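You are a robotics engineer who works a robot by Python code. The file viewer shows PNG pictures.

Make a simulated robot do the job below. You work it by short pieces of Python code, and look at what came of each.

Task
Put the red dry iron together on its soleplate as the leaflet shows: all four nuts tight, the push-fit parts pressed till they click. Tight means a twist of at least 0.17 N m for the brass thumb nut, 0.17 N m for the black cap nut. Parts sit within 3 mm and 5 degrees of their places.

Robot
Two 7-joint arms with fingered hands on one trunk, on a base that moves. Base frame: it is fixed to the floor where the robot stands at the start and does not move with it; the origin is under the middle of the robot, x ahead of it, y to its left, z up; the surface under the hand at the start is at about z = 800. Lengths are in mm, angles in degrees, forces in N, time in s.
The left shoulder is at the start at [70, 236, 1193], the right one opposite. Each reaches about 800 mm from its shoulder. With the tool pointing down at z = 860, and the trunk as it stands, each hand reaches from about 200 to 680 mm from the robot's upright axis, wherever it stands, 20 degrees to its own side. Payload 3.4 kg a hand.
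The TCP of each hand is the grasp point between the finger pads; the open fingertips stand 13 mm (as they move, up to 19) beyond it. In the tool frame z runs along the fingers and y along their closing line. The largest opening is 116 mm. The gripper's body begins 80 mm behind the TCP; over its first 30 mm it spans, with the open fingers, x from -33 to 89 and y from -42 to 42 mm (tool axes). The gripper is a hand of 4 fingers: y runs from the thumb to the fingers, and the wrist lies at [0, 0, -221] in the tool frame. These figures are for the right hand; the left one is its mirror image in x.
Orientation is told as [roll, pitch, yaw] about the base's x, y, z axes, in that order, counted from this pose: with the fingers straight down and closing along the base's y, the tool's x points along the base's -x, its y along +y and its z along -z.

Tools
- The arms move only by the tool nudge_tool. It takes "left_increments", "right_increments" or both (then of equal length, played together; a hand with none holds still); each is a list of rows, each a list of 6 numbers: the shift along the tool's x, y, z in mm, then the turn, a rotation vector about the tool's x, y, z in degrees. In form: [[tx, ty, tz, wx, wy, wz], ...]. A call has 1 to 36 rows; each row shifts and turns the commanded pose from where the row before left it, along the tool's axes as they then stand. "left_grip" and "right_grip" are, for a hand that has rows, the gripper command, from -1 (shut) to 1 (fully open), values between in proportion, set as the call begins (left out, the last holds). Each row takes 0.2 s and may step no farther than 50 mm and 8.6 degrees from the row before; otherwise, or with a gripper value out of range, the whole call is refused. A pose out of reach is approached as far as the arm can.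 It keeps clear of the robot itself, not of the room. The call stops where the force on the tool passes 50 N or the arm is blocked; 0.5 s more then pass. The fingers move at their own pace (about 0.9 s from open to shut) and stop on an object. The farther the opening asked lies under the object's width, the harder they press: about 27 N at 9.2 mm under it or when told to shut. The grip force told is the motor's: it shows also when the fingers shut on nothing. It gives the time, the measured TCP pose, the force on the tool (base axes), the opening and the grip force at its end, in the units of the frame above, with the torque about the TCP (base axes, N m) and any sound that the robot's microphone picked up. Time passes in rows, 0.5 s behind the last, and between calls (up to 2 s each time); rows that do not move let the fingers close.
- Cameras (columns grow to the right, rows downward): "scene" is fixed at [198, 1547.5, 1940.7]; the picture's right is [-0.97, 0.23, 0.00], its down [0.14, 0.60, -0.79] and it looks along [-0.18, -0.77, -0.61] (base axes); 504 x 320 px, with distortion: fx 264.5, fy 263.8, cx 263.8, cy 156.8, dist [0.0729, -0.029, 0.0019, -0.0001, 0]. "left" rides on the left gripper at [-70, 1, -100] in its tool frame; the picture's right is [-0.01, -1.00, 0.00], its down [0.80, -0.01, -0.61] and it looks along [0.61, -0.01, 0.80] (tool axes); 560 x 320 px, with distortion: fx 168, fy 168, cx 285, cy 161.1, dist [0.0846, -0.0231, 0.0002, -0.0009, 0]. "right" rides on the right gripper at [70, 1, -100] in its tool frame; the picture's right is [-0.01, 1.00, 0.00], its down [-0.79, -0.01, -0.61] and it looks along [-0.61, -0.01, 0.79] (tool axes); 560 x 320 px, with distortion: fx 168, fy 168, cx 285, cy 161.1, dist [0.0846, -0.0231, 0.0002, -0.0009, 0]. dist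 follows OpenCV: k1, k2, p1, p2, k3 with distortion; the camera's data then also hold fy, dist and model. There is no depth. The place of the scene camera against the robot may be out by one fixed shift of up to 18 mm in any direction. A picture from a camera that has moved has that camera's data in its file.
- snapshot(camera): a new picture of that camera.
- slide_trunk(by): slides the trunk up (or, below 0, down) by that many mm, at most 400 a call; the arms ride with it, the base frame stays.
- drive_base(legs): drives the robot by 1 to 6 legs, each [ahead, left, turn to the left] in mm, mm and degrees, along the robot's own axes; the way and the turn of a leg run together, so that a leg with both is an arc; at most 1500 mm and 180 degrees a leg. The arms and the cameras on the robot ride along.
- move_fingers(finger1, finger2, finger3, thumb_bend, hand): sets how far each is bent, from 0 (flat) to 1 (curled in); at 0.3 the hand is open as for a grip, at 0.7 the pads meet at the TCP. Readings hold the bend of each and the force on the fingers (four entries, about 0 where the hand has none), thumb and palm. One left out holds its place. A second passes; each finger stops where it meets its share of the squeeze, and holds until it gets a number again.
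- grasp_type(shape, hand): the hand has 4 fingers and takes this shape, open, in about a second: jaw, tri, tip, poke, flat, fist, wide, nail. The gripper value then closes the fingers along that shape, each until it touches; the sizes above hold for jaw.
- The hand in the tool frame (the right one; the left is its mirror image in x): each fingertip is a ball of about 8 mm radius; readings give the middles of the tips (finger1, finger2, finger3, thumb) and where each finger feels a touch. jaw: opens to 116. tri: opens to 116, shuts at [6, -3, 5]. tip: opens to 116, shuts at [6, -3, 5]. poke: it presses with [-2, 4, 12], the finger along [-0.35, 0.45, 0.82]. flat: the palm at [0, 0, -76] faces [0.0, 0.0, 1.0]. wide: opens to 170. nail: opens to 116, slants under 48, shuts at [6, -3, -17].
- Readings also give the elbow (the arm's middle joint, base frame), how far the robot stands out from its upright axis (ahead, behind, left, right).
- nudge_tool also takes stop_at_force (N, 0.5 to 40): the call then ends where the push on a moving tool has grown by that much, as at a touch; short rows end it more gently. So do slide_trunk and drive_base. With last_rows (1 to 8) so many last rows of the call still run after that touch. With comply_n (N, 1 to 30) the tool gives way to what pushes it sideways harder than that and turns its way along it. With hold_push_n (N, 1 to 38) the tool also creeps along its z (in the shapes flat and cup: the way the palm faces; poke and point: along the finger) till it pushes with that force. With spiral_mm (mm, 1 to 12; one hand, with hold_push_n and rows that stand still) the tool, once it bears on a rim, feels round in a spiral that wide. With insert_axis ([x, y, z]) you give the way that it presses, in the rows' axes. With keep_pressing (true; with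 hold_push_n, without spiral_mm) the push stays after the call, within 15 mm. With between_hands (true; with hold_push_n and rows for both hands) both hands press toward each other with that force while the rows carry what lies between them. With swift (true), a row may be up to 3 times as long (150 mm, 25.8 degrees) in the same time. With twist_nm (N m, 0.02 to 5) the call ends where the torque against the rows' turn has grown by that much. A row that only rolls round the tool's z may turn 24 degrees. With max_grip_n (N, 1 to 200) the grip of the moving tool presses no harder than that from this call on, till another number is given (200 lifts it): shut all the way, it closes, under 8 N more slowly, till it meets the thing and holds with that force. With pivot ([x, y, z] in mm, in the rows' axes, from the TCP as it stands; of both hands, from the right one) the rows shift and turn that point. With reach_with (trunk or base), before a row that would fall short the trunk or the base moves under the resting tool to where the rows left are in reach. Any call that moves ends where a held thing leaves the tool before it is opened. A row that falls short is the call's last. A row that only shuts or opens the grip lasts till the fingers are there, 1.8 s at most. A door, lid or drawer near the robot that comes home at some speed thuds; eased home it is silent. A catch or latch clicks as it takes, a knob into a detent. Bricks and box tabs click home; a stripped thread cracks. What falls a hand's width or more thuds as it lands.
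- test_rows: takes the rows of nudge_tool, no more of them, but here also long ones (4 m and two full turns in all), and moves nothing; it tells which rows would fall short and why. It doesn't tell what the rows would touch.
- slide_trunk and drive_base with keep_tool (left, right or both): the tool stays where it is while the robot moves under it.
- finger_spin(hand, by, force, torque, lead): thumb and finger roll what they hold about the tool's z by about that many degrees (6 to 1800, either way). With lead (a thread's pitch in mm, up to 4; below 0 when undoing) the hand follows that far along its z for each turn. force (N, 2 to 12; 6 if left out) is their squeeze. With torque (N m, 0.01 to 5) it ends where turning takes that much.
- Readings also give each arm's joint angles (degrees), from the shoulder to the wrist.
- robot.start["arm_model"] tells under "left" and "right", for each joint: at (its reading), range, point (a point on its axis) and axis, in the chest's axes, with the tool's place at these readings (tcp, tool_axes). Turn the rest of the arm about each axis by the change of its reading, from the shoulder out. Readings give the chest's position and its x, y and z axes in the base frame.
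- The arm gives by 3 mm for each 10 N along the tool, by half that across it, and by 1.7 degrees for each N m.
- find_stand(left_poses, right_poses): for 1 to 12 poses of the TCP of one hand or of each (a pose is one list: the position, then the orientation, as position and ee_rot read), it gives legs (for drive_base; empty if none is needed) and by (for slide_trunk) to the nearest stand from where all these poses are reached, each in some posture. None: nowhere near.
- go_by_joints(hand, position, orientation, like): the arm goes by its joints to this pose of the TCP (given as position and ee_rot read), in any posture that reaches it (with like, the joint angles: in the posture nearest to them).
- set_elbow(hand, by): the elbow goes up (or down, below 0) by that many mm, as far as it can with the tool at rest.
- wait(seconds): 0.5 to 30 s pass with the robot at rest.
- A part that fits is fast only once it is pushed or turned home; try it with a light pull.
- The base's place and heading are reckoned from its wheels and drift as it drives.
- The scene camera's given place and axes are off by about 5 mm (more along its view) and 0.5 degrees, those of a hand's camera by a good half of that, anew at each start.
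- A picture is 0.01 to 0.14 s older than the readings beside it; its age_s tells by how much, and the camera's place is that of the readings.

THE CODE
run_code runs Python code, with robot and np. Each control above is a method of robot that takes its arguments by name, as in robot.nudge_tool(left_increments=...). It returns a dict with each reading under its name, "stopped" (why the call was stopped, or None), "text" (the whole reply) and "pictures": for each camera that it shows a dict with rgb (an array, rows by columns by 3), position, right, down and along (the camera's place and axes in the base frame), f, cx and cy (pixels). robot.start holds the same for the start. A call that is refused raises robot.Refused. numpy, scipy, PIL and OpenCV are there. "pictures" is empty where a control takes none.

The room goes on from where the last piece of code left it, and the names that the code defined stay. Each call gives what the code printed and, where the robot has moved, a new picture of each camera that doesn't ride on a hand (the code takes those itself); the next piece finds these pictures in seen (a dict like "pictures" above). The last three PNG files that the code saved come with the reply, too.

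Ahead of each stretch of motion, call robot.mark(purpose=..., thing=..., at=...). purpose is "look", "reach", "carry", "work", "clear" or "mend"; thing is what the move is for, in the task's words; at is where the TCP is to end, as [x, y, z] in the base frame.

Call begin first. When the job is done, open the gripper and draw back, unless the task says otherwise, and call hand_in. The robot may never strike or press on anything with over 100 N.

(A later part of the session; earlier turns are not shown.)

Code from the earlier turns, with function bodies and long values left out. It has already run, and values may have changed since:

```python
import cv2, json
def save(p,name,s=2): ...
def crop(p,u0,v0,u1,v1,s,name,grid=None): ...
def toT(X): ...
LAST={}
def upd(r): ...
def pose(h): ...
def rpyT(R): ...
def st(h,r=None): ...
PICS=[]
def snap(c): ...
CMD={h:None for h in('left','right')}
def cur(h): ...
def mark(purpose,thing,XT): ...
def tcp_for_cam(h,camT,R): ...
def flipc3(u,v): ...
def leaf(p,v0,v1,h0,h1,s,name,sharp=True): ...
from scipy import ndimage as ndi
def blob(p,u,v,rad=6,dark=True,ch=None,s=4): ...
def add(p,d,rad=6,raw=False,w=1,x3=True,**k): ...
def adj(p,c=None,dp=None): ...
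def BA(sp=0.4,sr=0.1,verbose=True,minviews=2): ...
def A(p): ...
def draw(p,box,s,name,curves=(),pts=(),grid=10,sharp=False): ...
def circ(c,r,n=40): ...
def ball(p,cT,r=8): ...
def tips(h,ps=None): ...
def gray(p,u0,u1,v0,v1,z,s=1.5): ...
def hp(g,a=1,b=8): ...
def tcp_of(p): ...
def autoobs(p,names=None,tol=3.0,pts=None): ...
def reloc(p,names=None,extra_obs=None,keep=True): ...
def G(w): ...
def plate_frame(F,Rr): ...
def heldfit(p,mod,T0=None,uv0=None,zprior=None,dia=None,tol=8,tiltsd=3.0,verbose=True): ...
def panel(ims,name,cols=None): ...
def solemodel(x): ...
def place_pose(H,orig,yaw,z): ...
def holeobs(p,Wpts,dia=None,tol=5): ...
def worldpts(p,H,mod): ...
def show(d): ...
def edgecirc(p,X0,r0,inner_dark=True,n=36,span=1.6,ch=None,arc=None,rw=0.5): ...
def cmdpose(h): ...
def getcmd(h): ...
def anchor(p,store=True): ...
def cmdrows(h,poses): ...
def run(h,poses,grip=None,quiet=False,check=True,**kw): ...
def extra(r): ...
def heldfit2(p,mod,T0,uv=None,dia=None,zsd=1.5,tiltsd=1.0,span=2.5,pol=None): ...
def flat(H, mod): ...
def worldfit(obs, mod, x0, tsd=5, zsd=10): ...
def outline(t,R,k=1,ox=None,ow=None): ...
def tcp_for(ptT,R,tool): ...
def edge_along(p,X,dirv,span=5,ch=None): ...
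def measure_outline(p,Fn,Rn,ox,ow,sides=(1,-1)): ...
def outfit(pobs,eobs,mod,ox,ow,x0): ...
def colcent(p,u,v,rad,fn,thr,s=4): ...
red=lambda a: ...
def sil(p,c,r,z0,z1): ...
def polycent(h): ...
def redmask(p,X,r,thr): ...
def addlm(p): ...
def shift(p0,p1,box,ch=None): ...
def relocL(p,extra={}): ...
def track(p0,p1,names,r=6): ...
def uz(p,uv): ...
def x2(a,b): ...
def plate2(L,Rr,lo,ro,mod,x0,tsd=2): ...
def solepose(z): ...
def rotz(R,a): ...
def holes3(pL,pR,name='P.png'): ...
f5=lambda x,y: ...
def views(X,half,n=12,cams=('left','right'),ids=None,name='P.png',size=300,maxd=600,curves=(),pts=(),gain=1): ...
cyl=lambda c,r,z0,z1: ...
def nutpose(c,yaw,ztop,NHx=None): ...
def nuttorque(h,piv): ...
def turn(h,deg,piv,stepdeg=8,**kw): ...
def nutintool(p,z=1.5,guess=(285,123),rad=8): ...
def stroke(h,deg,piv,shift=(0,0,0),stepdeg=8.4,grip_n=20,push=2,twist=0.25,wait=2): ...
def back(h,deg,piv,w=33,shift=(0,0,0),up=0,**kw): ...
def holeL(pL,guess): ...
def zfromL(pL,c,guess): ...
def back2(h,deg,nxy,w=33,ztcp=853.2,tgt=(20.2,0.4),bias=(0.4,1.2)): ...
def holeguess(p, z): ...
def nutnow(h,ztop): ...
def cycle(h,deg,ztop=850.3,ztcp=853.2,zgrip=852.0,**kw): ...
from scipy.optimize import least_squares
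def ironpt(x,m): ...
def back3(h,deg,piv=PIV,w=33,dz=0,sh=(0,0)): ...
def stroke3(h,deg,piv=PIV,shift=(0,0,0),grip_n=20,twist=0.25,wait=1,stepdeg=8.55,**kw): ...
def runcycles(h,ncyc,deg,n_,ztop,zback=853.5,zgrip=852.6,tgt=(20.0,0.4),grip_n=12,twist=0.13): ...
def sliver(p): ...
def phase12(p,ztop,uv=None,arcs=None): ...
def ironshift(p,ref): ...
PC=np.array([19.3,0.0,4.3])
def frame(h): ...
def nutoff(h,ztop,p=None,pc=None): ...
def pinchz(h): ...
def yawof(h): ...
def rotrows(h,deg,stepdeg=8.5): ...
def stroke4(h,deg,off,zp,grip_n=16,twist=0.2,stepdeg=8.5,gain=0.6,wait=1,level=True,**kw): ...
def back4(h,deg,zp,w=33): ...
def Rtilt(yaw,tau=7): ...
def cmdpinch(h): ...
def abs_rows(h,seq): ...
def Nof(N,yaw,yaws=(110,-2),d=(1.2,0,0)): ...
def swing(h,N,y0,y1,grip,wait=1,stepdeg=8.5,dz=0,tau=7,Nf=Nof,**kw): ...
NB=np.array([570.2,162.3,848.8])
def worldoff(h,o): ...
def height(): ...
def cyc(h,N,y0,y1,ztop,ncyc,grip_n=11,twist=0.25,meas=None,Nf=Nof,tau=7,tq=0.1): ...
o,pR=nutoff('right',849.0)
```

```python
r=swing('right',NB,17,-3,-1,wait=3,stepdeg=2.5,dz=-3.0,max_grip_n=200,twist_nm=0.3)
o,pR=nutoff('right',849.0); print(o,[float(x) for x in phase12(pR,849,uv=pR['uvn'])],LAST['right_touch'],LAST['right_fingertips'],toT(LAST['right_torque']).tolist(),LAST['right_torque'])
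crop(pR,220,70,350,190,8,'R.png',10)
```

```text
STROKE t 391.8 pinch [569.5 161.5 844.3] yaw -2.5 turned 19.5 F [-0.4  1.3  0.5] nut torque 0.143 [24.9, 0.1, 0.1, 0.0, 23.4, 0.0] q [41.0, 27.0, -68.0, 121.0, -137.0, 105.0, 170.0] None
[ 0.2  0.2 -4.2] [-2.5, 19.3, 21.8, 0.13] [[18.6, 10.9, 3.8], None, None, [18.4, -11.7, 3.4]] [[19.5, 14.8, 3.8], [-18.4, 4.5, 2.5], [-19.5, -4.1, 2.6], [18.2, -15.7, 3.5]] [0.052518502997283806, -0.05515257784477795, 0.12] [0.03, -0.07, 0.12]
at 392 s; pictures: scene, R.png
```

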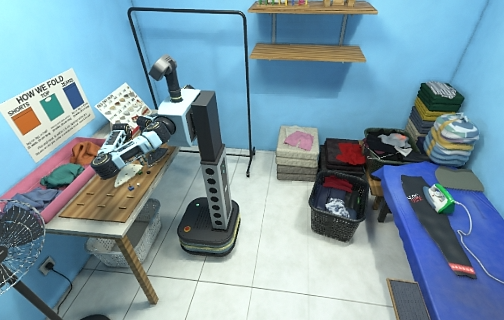

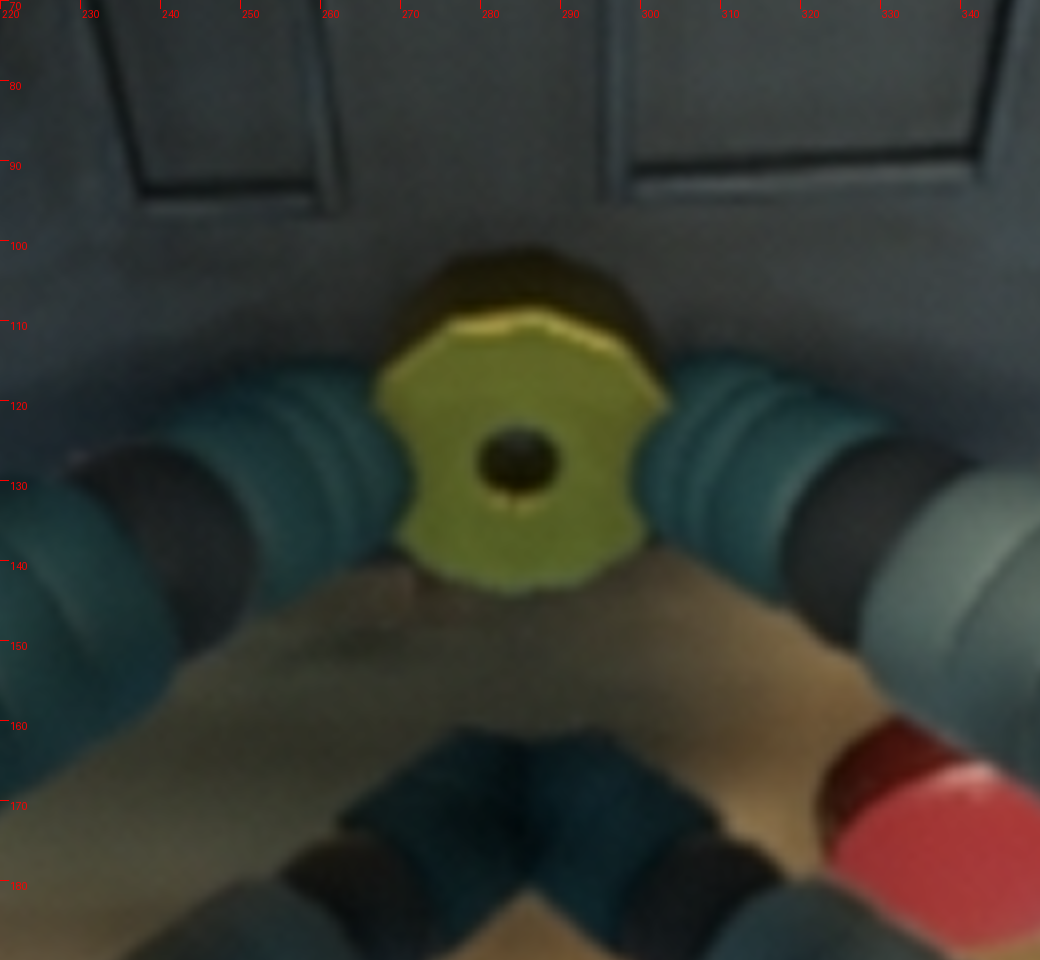

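```python
N0=cmdpinch('right'); print(N0)
for tau,y in [(7,-8),(0,-8),(0,-14),(-2,-14)]:
    seq=[(N0,Rtilt(yy,tt)) for yy,tt in zip(np.linspace(-3,y,6)[1:],np.linspace(7,tau,6)[1:])]
    print(tau,y,robot.test_rows(right_increments=abs_rows('right',seq))['text'][:300].split('\n')[0])
print(LAST["right joints allow a turn about the tool's z of"],LAST['right_elbow'])
```

```text
[569.8 161.2 845. ]
7 -8 every row is in reach
0 -8 every row is in reach
0 -14 every row is in reach
-2 -14 every row is in reach
[10.0, -360.0] [408.3, -285.7, 1003.2]
at 392 s; pictures: scene
```

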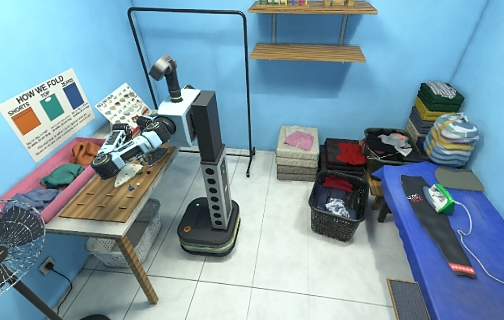

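```python
def tq(h):
    t,R=pose(h); Fm=np.array(LAST.get(h+'_mean force',LAST[h+'_force'])); Tq=np.array(LAST[h+'_torque']); r_=R@PC/1000
    return round(float((Tq-np.cross(r_,Fm))[2]),3)
def creep(h,N,ya,yb,ta,tb,n=3,hold=2,**kw):
    seq=[(N,Rtilt(yy,tt)) for yy,tt in zip(np.linspace(ya,yb,n+1)[1:],np.linspace(ta,tb,n+1)[1:])]
    rows=abs_rows(h,seq)+[[0.]*6]*hold
    r=upd(robot.nudge_tool(**{h+'_increments':rows},**kw)); CMD[h]=None; t,R=pose(h)
    print('creep pinch',toT(t+R@PC),'yaw',round(yawof(h),1),'Fm',toT(LAST[h+'_mean force']),'Tq',LAST[h+'_torque'],'nut torque',tq(h),nuttorque(h,PC),LAST[h+'_finger forces'],'q7',LAST[h+'_joint angles'][6],LAST[h+'_touch'],r['stopped']); extra(r)
    o,p=nutoff(h,ZT); print('   ',o,[float(x) for x in phase12(p,ZT,uv=p['uvn'])]); return r,p
ZT=849.0
r,p=creep('right',N0,-3,-7.5,7,5,twist_nm=0.25)
if not r['stopped']: r,p=creep('right',N0,-7.5,-11.5,5,3,twist_nm=0.2)
crop(p,220,70,350,190,8,'R.png',10); print(r['text'])
```

```text
creep pinch [570.  160.6 845.2] yaw -7.3 Fm [ 0.3 -0.4  0.3] Tq [-0.01, -0.01, 0.17] nut torque 0.163 0.18 [25.2, 0.0, 0.0, 0.0, 24.3, 0.0] q7 172.4 [[17.4, 11.3, 3.8], None, None, [18.4, -11.5, 3.1]] None
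    [-0.4  0.1 -3.9] [-7.3, 16.1, 23.4, 0.15]
creep pinch [571.  161.7 844.9] yaw -11.1 Fm [ 0.1 -0.4  0.1] Tq [0.01, -0.06, 0.21] nut torque 0.203 0.222 [25.2, 0.0, 0.0, 0.0, 24.7, 0.0] q7 172.3 [[17.6, 10.7, 4.3], None, None, [19.1, -11.8, 3.3]] None
    [-0.4  0.1 -4. ] [-11.1, 13.4, 24.5, 0.11]
clock: 394.0
left_position: [658.7, 154.1, 928.1]
left_ee_rot: [-0.1, -0.1, 69.4]
left_force: [0.1, -0.6, -0.2]
left_mean force: [-0.23, -0.15, 0.0]
left_torque: [0.0, -0.05, -0.01]
left_grip_width: 108.2
left_finger_force: 0.0
left_shape: jaw
left_bend: [0.33, 0.33, 0.33, 0.32]
left_finger forces: [0.1, 0.0, 0.1, 0.0, 0.1, 0.0]
left_fingertips: [[-18.7, 61.8, 5.5], [19.3, 62.3, 3.6], [18.9, -61.1, 3.0], [-18.6, -62.4, 5.3]]
left_joint angles: [71.1, 57.9, -80.4, 137.4, -101.8, 93.0, 78.2]
left_elbow: [673.9, 459.0, 1140.4]
right_position: [607.8, -57.4, 850.2]
right_ee_rot: [0.1, -2.9, -31.5]
right_force: [0.6, 0.4, 0.2]
right_mean force: [-0.04, -0.41, 0.12]
right_torque: [0.01, -0.06, 0.21]
right_grip_width: 13.6
right_finger_force: 26.8
right_shape: tip
right_bend: [0.66, 0.72, 0.72, 0.63]
right_finger forces: [25.2, 0.0, 0.0, 0.0, 24.7, 0.0]
right_fingertips: [[19.5, 14.8, 3.8], [-18.4, 4.5, 2.5], [-19.5, -4.1, 2.6], [18.2, -15.7, 3.5]]
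right_touch: [[17.6, 10.7, 4.3], -, -, [19.1, -11.8, 3.3]]
right_joint angles: [34.5, 23.9, -60.4, 118.7, -138.5, 110.0, 172.3]
right_elbow: [397.5, -267.7, 984.8]
right joints allow a turn about the tool's z of: [0.0, -360.0]
trunk travel left (down, up): [-698.0, 242.0]
robot x, y, heading: [295.3, 114.3, -20.4]
stands out: [396.0, 263.0, 518.0, 392.0]
chest position: [300.2, 116.1, 1190.1]
chest axes: [[0.9366, -0.3504, -0.0023], [0.3504, 0.9366, -0.0007], [0.0024, -0.0001, 1.0]]
at 394 s; pictures: scene, R.png
```

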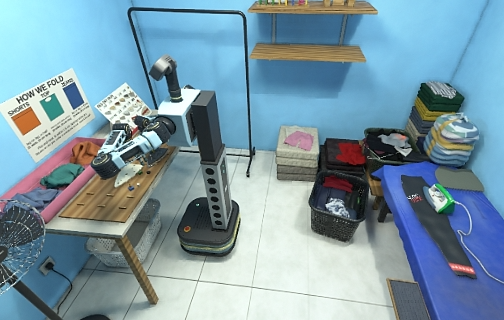

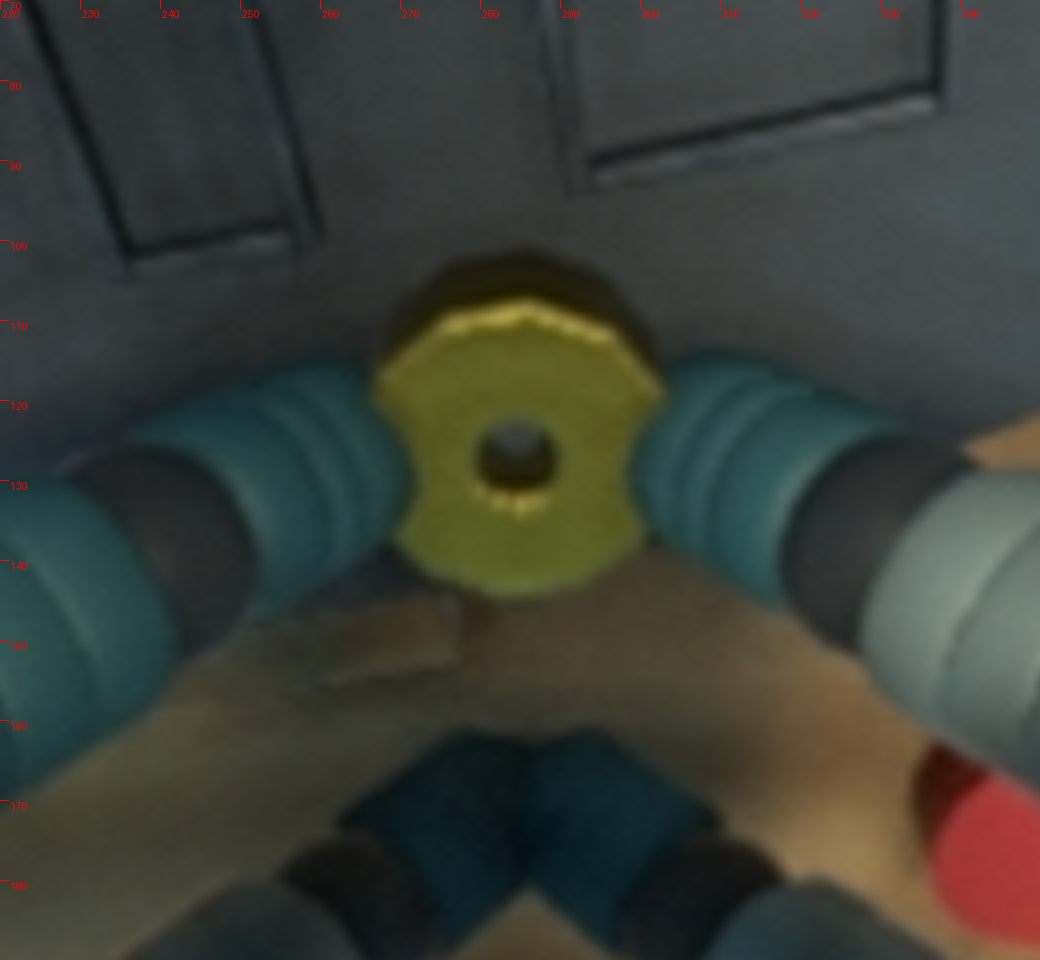

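```python
seq=[(N0,Rtilt(yy,tt)) for yy,tt in zip(np.linspace(-11.5,-16,4)[1:],np.linspace(3,0.5,4)[1:])]
t_=robot.test_rows(right_increments=abs_rows('right',seq))['text']; print(t_.split('\n')[0])
if t_.startswith('every'):
    r,p=creep('right',N0,-11.5,-16,3,0.5,twist_nm=0.15)
    save(p,'R.png',3)
```

```text
every row is in reach
creep pinch [569.8 161.4 845.6] yaw -15.8 Fm [-0.9  2.   0.3] Tq [-0.02, -0.09, 0.13] nut torque 0.163 0.171 [25.8, 0.0, 0.0, 0.0, 24.4, 0.0] q7 172.5 [[18.4, 11.2, 3.3], None, None, [18.1, -12.2, 3.6]] None
    [-0.2  0.  -4.7] [-15.8, 11.9, 27.7, 0.14]
at 395 s; pictures: scene, R.png
```

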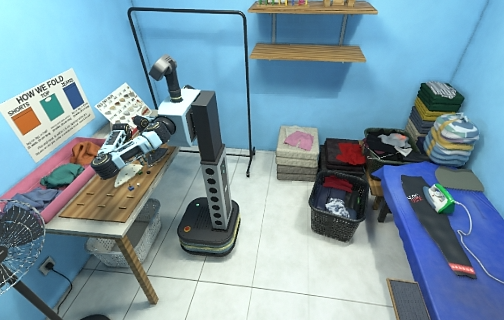

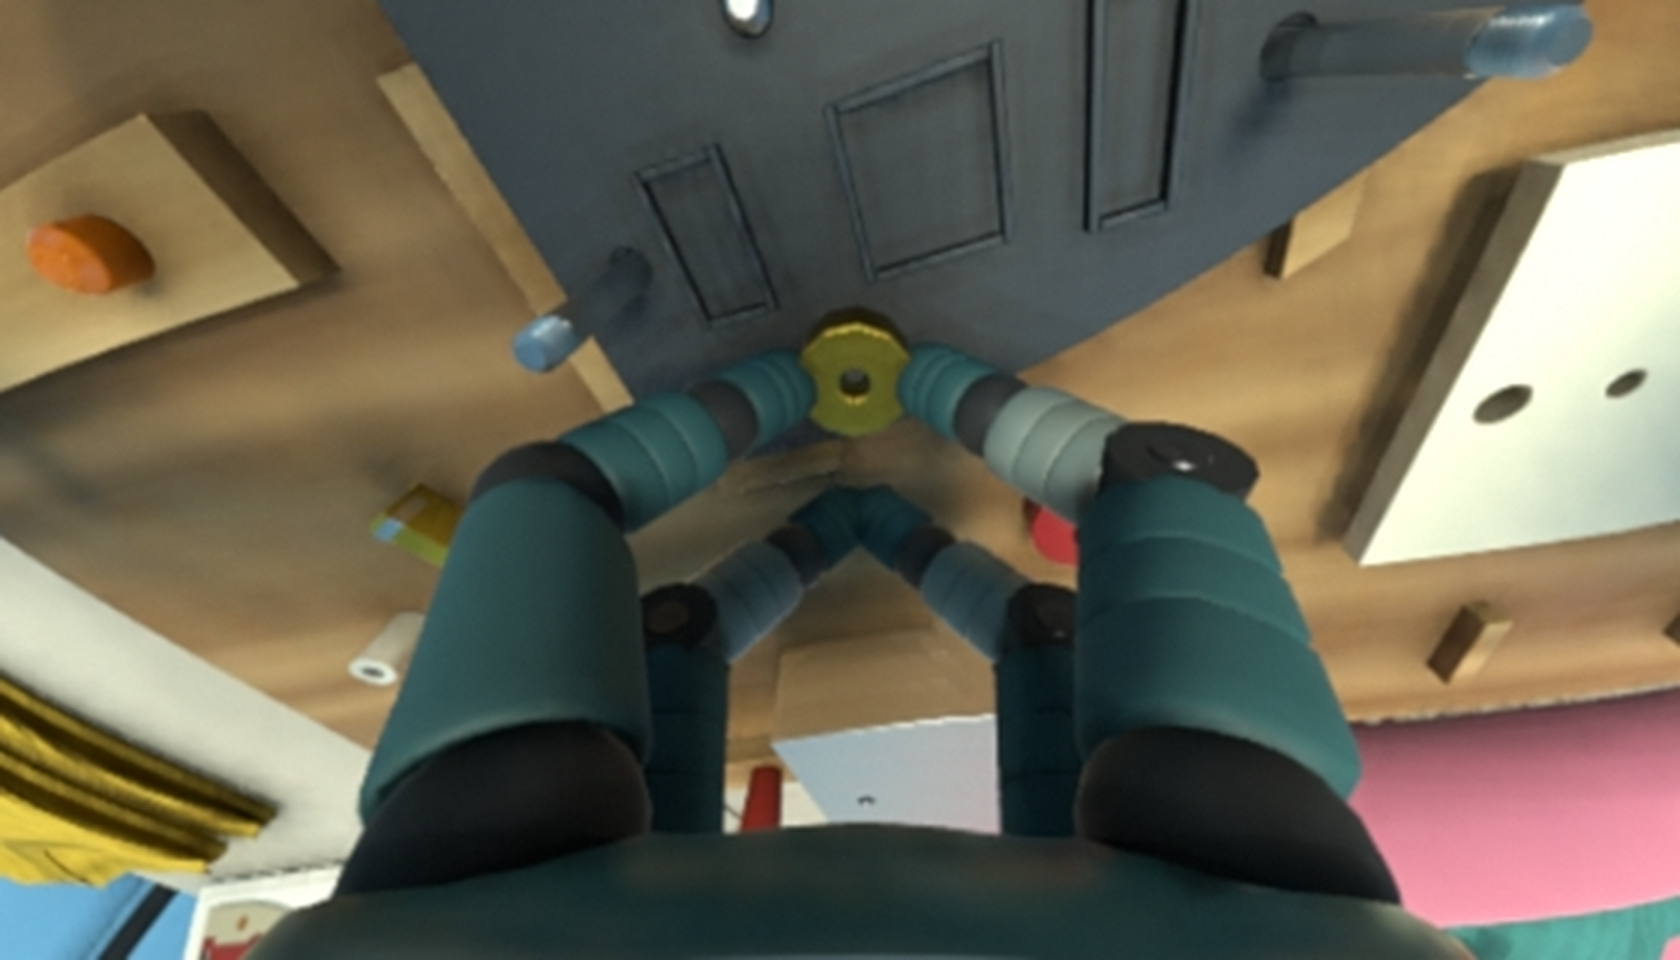

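```python
def tqmean(h,n=6):
    v=[]
    for k in range(n):
        r=upd(robot.wait(seconds=0.5)); t,R=pose(h); r_=R@PC/1000
        Fm=np.array(LAST.get(h+'_mean force')); v.append((np.array(LAST[h+'_torque'])-np.cross(r_,Fm))[2])
    print(np.round(v,3).tolist(),'mean',round(float(np.mean(v)),3),'Fm',toT(Fm)); return r
r=tqmean('right',4); print([l for l in r['text'].split('\n') if 'right' in l and ('force' in l or 'torque' in l)])
```

```text
[0.168, 0.181, 0.164, 0.159] mean 0.168 Fm [-1.3  1.9 -0.1]
['right_force: [-0.3, 2.4, -0.3]', 'right_mean force: [-0.59, 2.27, -0.05]', 'right_torque: [-0.03, -0.04, 0.13]', 'right_finger_force: 27.4', 'right_finger forces: [25.8, 0.0, 0.0, 0.0, 24.5, 0.0]']
at 397 s; pictures: scene
```

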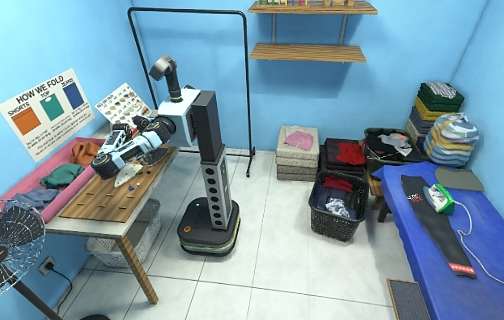

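```python
def tq1(h):
    r=upd(robot.wait(seconds=0.5)); t,R=pose(h); r_=R@PC/1000; Fm=np.array(LAST[h+'_mean force']); return round(float((np.array(LAST[h+'_torque'])-np.cross(r_,Fm))[2]),3),toT(Fm)
N0=np.array([569.8,161.6,845.2])
seq=[(cmdpinch('right'),getcmd('right')[1])]+[(N0,Rtilt(y,2)) for y in np.linspace(-16,21,6)[1:]]
r=upd(robot.nudge_tool(right_increments=abs_rows('right',seq),right_grip=G(29))); CMD['right']=None; st('right')
o,p=nutoff('right',ZT); print(o,[float(x) for x in phase12(p,ZT,uv=p['uvn'])],pinchz('right'))
crop(p,220,70,350,190,8,'R.png',10)
```

```text
right t 399.7 T [586.2 169.2 851.6] rpyT [ 0.1 -2.1 20.9] F [ 0.6 -0.7 -0.6] Tq [0.01, 0.05, 0.04] w 29.9 ff 0.0 [0.0, 0.1, 0.0, 0.0, 0.0, 0.0] q [41.0, 26.0, -67.0, 118.0, -132.0, 105.0, 145.0] stopped None
[-1.1  0.1 -3.5] [20.9, 11.8, 20.9, 0.12] 846.5956708735896
at 400 s; pictures: scene, R.png
```

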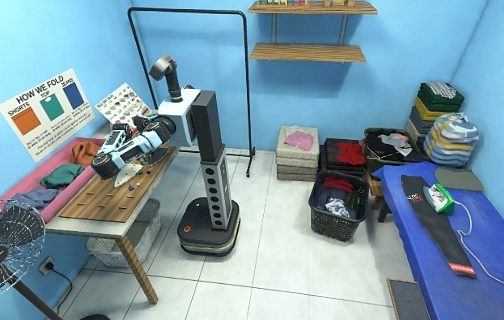

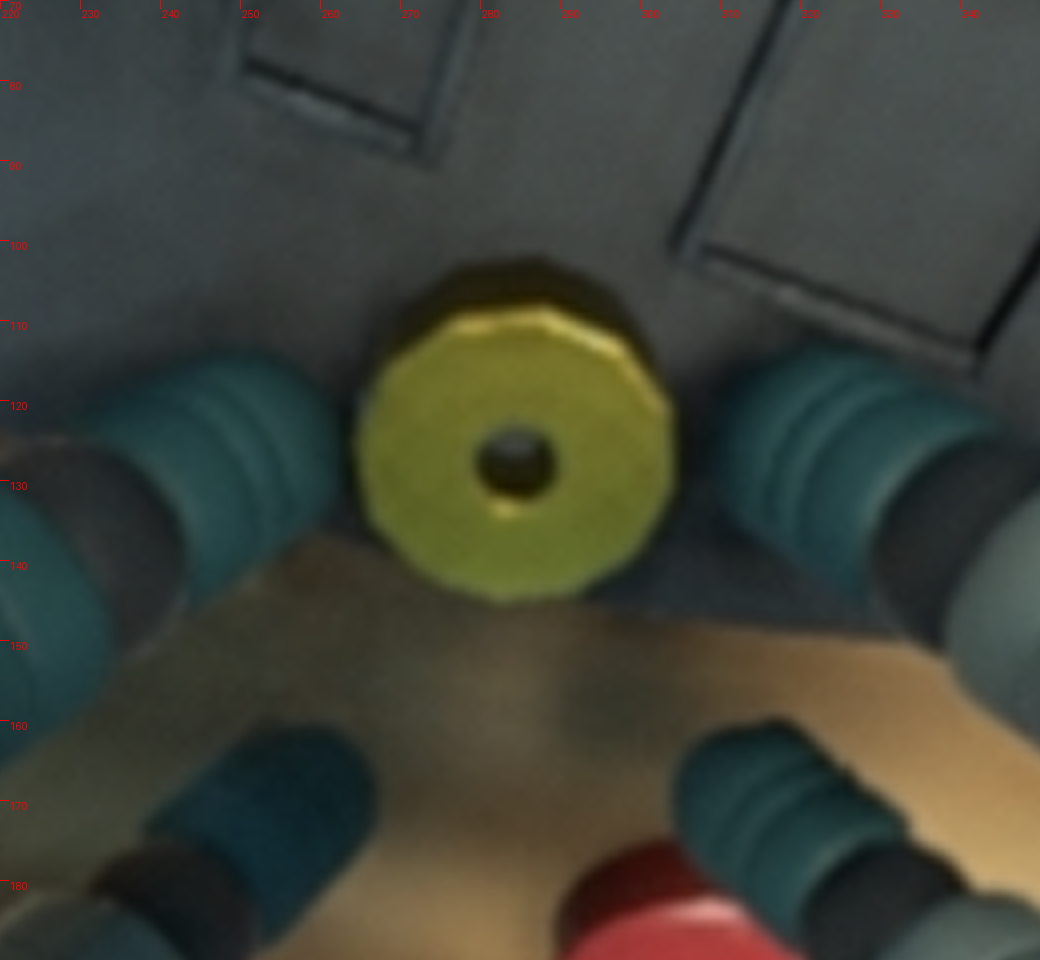

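```python
N0=np.array([570.2,161.8,845.0])
def step_to(h,N,y,tau=2,grip=None,n=1,**kw):
    rows=abs_rows(h,[(N,Rtilt(y,tau))]*n); a={h+'_increments':rows}
    if grip is not None: a[h+'_grip']=grip
    r=upd(robot.nudge_tool(**a,**kw)); CMD[h]=None; extra(r); T,F=tq1(h); o,p=nutoff(h,ZT); ph=[float(x) for x in phase12(p,ZT,uv=p['uvn'])]
    print('yaw',round(yawof(h),1),'tq',T,'F',F,'ff',LAST[h+'_finger forces'][0],LAST[h+'_finger forces'][4],'off',np.round(o,1),'phase w/tool',ph[1],ph[2],'tips',LAST[h+'_fingertips'][0],LAST[h+'_fingertips'][3],r['stopped']); return T,p
step_to('right',N0,21,grip=-1,n=3,max_grip_n=200)
for y in (18.5,16,13.5,11):
    T,p=step_to('right',N0,y)
    if T>0.27: break
```

```text
yaw 21.2 tq 0.119 F [ 0.1 -0.   0.2] ff 20.3 20.0 off [-0.3  0.9 -5. ] phase w/tool 11.9 20.7 tips [19.2, 17.1, 3.8] [18.5, -17.0, 3.2] None
yaw 18.9 tq 0.14 F [-0.8  0.3  0.1] ff 24.8 23.8 off [-0.1  1.  -4.8] phase w/tool 10.8 22.0 tips [19.2, 17.1, 3.8] [18.5, -17.0, 3.2] None
yaw 15.9 tq -0.066 F [5.5 2.8 0.4] ff 22.7 21.4 off [ 3.4  1.3 -5.3] phase w/tool 12.1 26.1 tips [19.3, 16.2, 4.0] [18.2, -14.3, 2.3] None
yaw 13.5 tq 0.039 F [ 8.1  1.8 -0.1] ff 22.8 23.5 off [ 3.8  1.  -4.9] phase w/tool 12.5 29.0 tips [19.3, 16.2, 4.0] [19.1, -15.0, 3.1] None
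yaw 10.9 tq 0.08 F [ 8.   2.6 -0.1] ff 22.7 22.7 off [ 4.3  1.  -5.1] phase w/tool 12.6 1.8 tips [19.0, 14.9, 3.5] [19.1, -15.0, 3.1] None
at 407 s; pictures: scene
```

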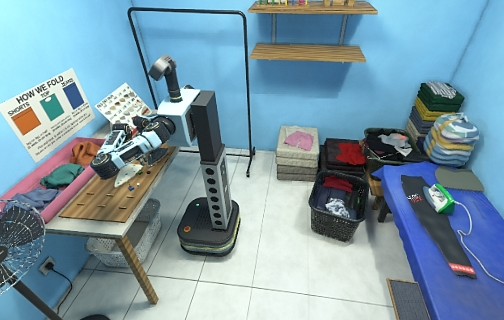

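```python
N0=np.array([569.6,161.9,845.0])
seq=[(cmdpinch('right'),getcmd('right')[1])]+[(N0,Rtilt(y,0)) for y in (16,21)]
r=upd(robot.nudge_tool(right_increments=abs_rows('right',seq),right_grip=G(29))); CMD['right']=None
o,p=nutoff('right',ZT); print(o,[float(x) for x in phase12(p,ZT,uv=p['uvn'])],pinchz('right'))
N0[:2]+=0.5*worldoff('right',o-[-0.3,0.3,0])[:2]
step_to('right',N0,21,tau=0,grip=-1,n=3,max_grip_n=200)
r=upd(robot.nudge_tool(right_increments=[[0.]*6]*6,hold_push_n=20)); CMD['right']=None; st('right'); extra(r)
print(LAST['right_fingertips'],LAST['right_touch'],pinchz('right'),cmdpinch('right')); print(tq1('right'),LAST['right_finger forces'],LAST['right_finger_force'])
o,p=nutoff('right',ZT); print(o,[float(x) for x in phase12(p,ZT,uv=p['uvn'])]); crop(p,220,70,350,190,8,'R.png',10)
```

```text
[-0.3  0.7 -3.4] [21.0, 12.9, 21.8, 0.13] 845.9336979359977
yaw 20.9 tq -0.059 F [ 3.3  1.9 -0.4] ff 23.1 21.7 off [ 2.  -0.3 -5.5] phase w/tool 11.9 21.0 tips [19.5, 13.1, 4.7] [18.5, -15.4, 3.1] None
right t 413.5 T [590.4 171.4 845. ] rpyT [-0.1  0.7 21. ] F [ 3.9  1.5 31.8] Tq [-0.41, 0.32, 0.02] w 7.7 ff 14.8 [14.5, 0.1, 0.1, 0.0, 18.9, 0.0] q [42.0, 24.0, -66.0, 114.0, -130.0, 106.0, 144.0] stopped None
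[[19.5, 1.9, 2.1], [-18.2, 5.8, 5.3], [-18.9, -5.8, 5.2], [18.0, -13.5, 2.1]] [[17.0, 2.1, 8.6], None, None, [18.9, -13.8, 9.6]] 840.9361155753644 [570.3 162.3 829.9]
(-0.029, array([12.5,  3.8, 24.4])) [0.0, 0.0, 0.1, 0.1, 0.1, 0.0] 26.4
[  5.4   3.4 -10.4] [21.0, nan, nan, nan]
at 414 s; pictures: scene, R.png
```

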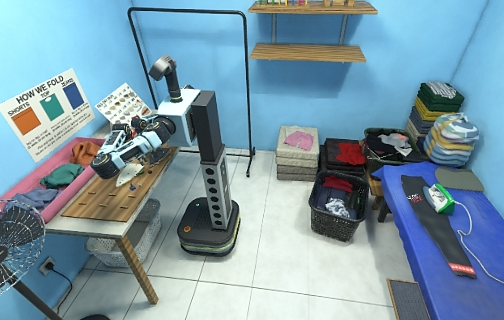

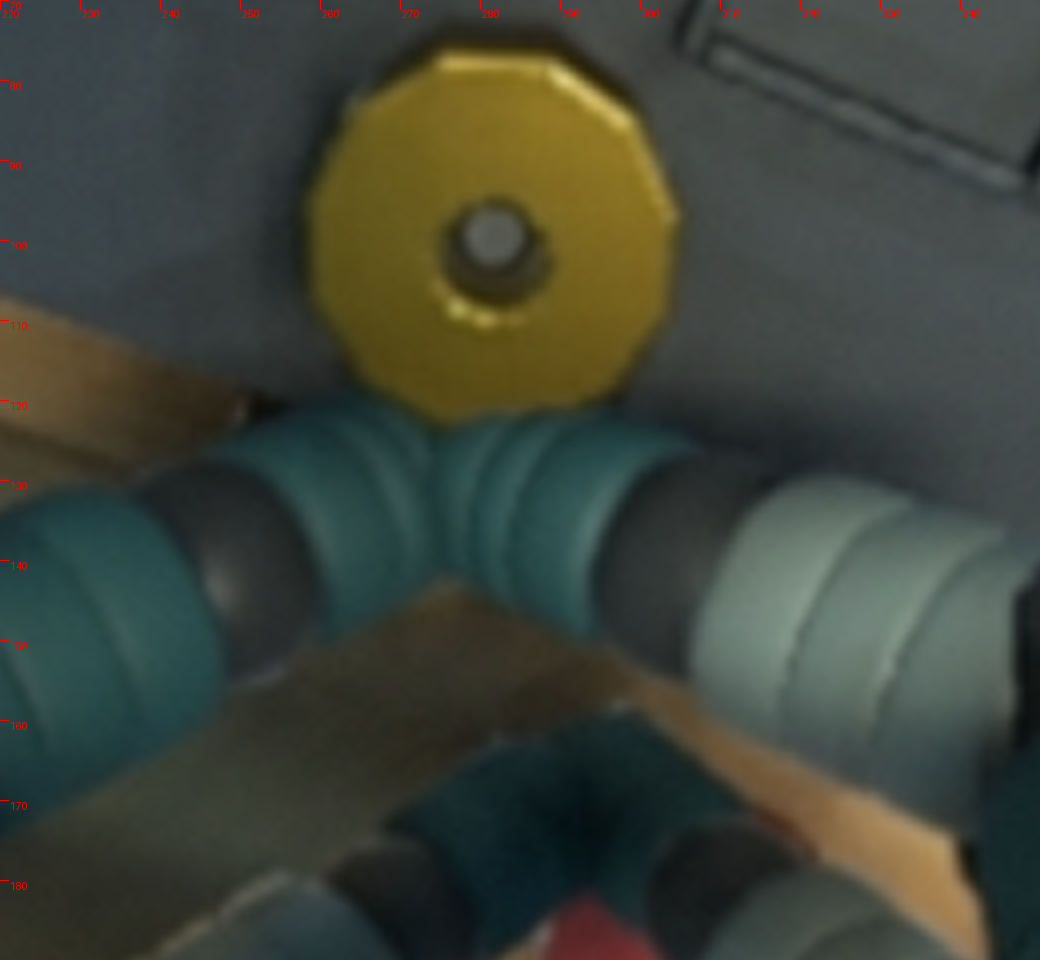

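```python
mark('mend','brass thumb nut',[590,172,856])
c0=cmdpinch('right'); Rc=getcmd('right')[1]
seq=[(np.array([c0[0]+3,c0[1]+1,838]),Rc),(np.array([c0[0]+4,c0[1]+1.5,846]),Rc),(np.array([c0[0]+4,c0[1]+1.5,851]),Rtilt(21,0))]
r=upd(robot.nudge_tool(right_increments=abs_rows('right',seq),right_grip=G(36))); CMD['right']=None; st('right'); extra(r)
o,p=nutoff('right',ZT); print(o,[float(x) for x in phase12(p,ZT,uv=p['uvn'])],pinchz('right')); save(p,'R.png',3)
pL=snap('left'); panel([crop(PICS[116],235,140,315,245,9,None,10),crop(pL,235,140,315,245,9,None,10)],'L.png')
```

```text
right t 415.5 T [591.4 171.1 852.3] rpyT [-0.1 -0.1 21. ] F [-0.9  0.  -0.9] Tq [-0.03, -0.01, 0.02] w 36.7 ff 0.1 [0.1, 0.0, 0.0, 0.0, 0.1, 0.1] q [44.0, 24.0, -67.0, 115.0, -128.0, 106.0, 145.0] stopped None
[-2.7  7.6  0.7] [21.0, nan, nan, nan] 847.9663282610738
at 415 s; pictures: scene, R.png, L.png
```

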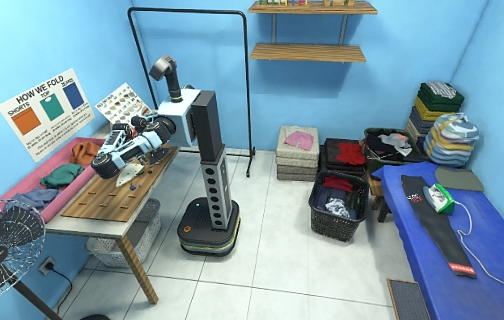

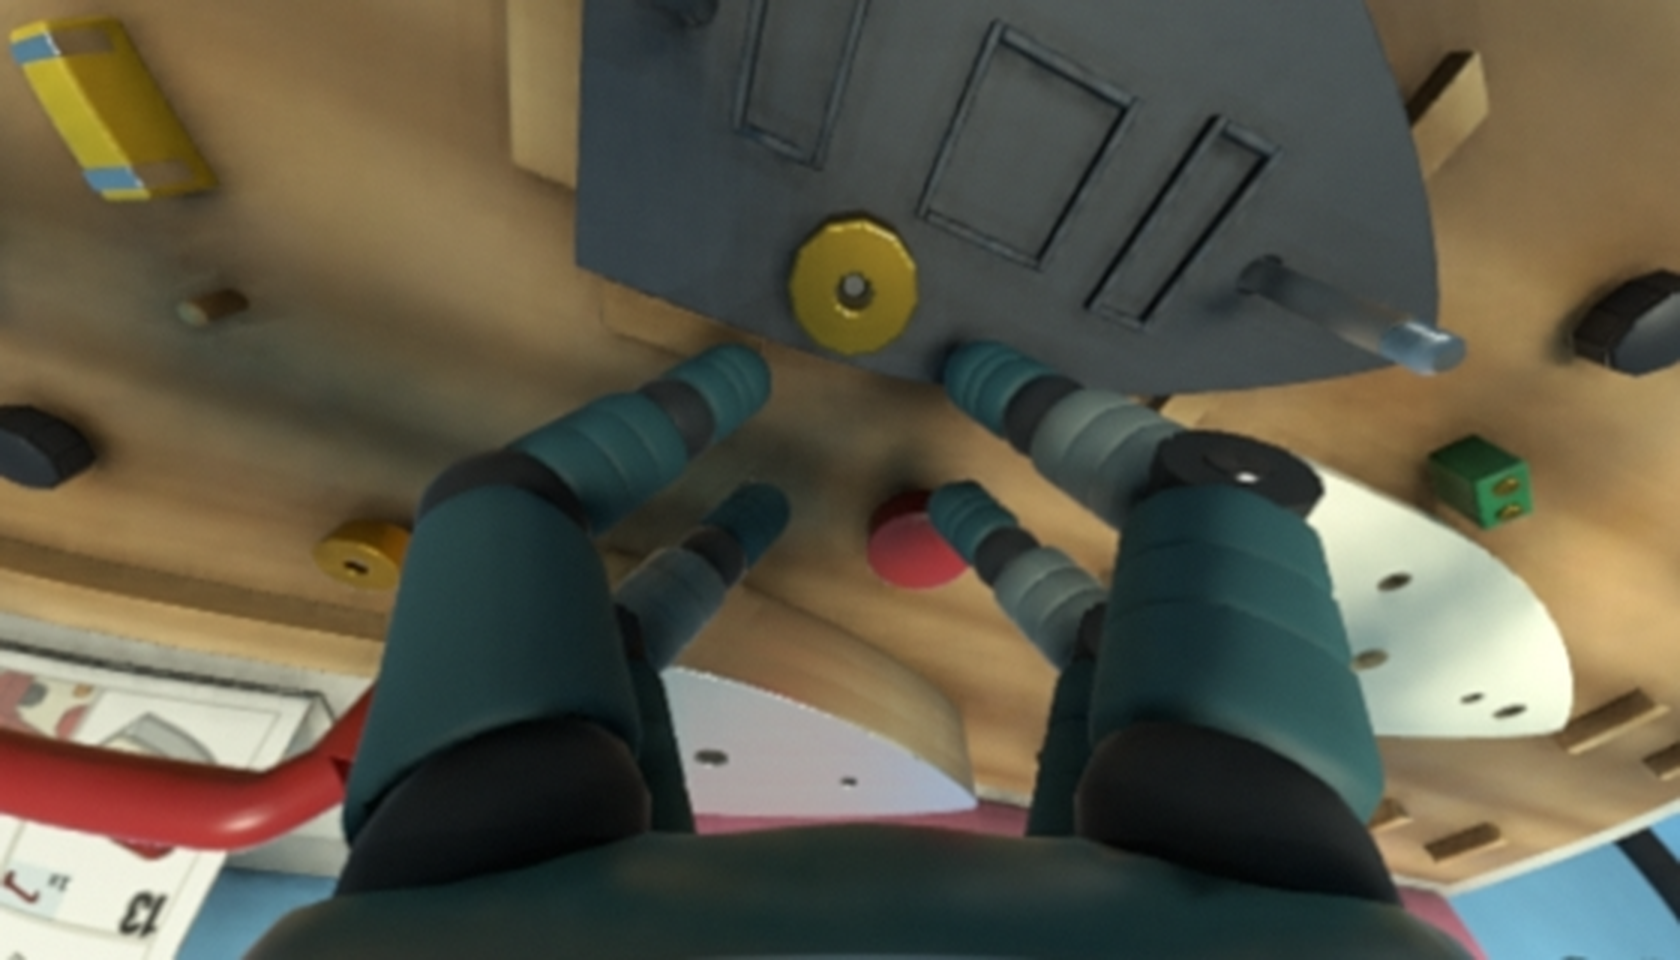

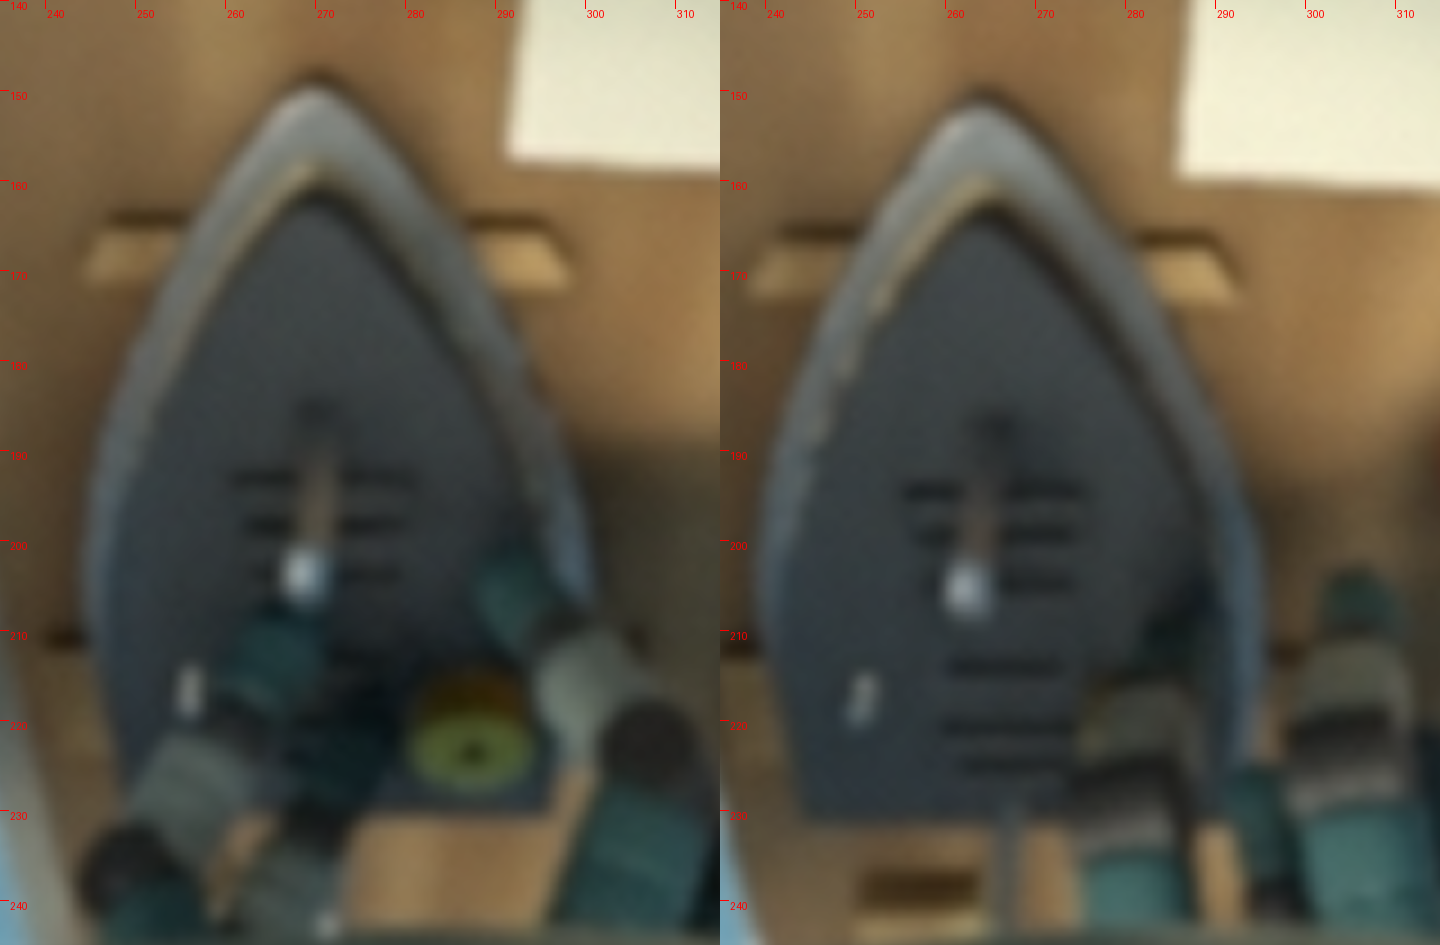

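```python
pS=snap('scene'); pS0=PICS[104]; print(pS0['cam'])
print(LAST['robot x, y, heading'],LAST['chest position'],LAST['chest axes'],toT(pose('left')[0]),rpyT(pose('left')[1]),toT(pL['position']),toT(PICS[116]['position']))
def regshift(a,b,box):
    x0,y0,x1,y1=box; g=lambda p: (lambda x:x-cv2.GaussianBlur(x,(0,0),3))(p['rgb'].astype(np.float32).mean(2))
    A_=g(a)[y0:y1,x0:x1]; B_=ndi.spline_filter(g(b),3); yy,xx=np.mgrid[y0:y1,x0:x1]
    f=lambda d: (lambda z:(z-z.mean())/z.std()-(A_-A_.mean())/A_.std())(ndi.map_coordinates(B_,[yy+d[1],xx+d[0]],order=3,prefilter=False)).ravel()
    s=min([least_squares(f,[x,y]) for x in(-5,-2,0,2,5) for y in (-2,0,2)],key=lambda s:s.cost); return np.round(s.x,2),round(s.cost/A_.size,2)
for n,b in dict(board=(70,188,135,222),table=(60,222,130,240),base=(175,205,242,258),column=(203,165,230,220),basket=(310,170,370,240)).items(): print(n,regshift(pS0,pS,b))
save(pL,'L.png',3); save(PICS[101],'P.png',3)
```

```text
scene
[295.2, 114.3, -20.4] [300.6, 115.8, 1191.2] [[0.9366, -0.3504, -0.0022], [0.3504, 0.9366, -0.0007], [0.0023, -0.0001, 1.0]] [562.8 374.5 928.9] [-0.1 -0.1 89.8] [ 562.3  444.5 1028.1] [ 563.9  445.  1029.2]
board (array([ 1.6, -0.7]), np.float64(0.11))
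table (array([ 0.1, -0.1]), np.float64(0.04))
base (array([-0. ,  0.1]), np.float64(0.01))
column (array([-0.1,  0.1]), np.float64(0.02))
basket (array([-0.,  0.]), np.float64(0.0))
at 415 s; pictures: L.png, P.png
```

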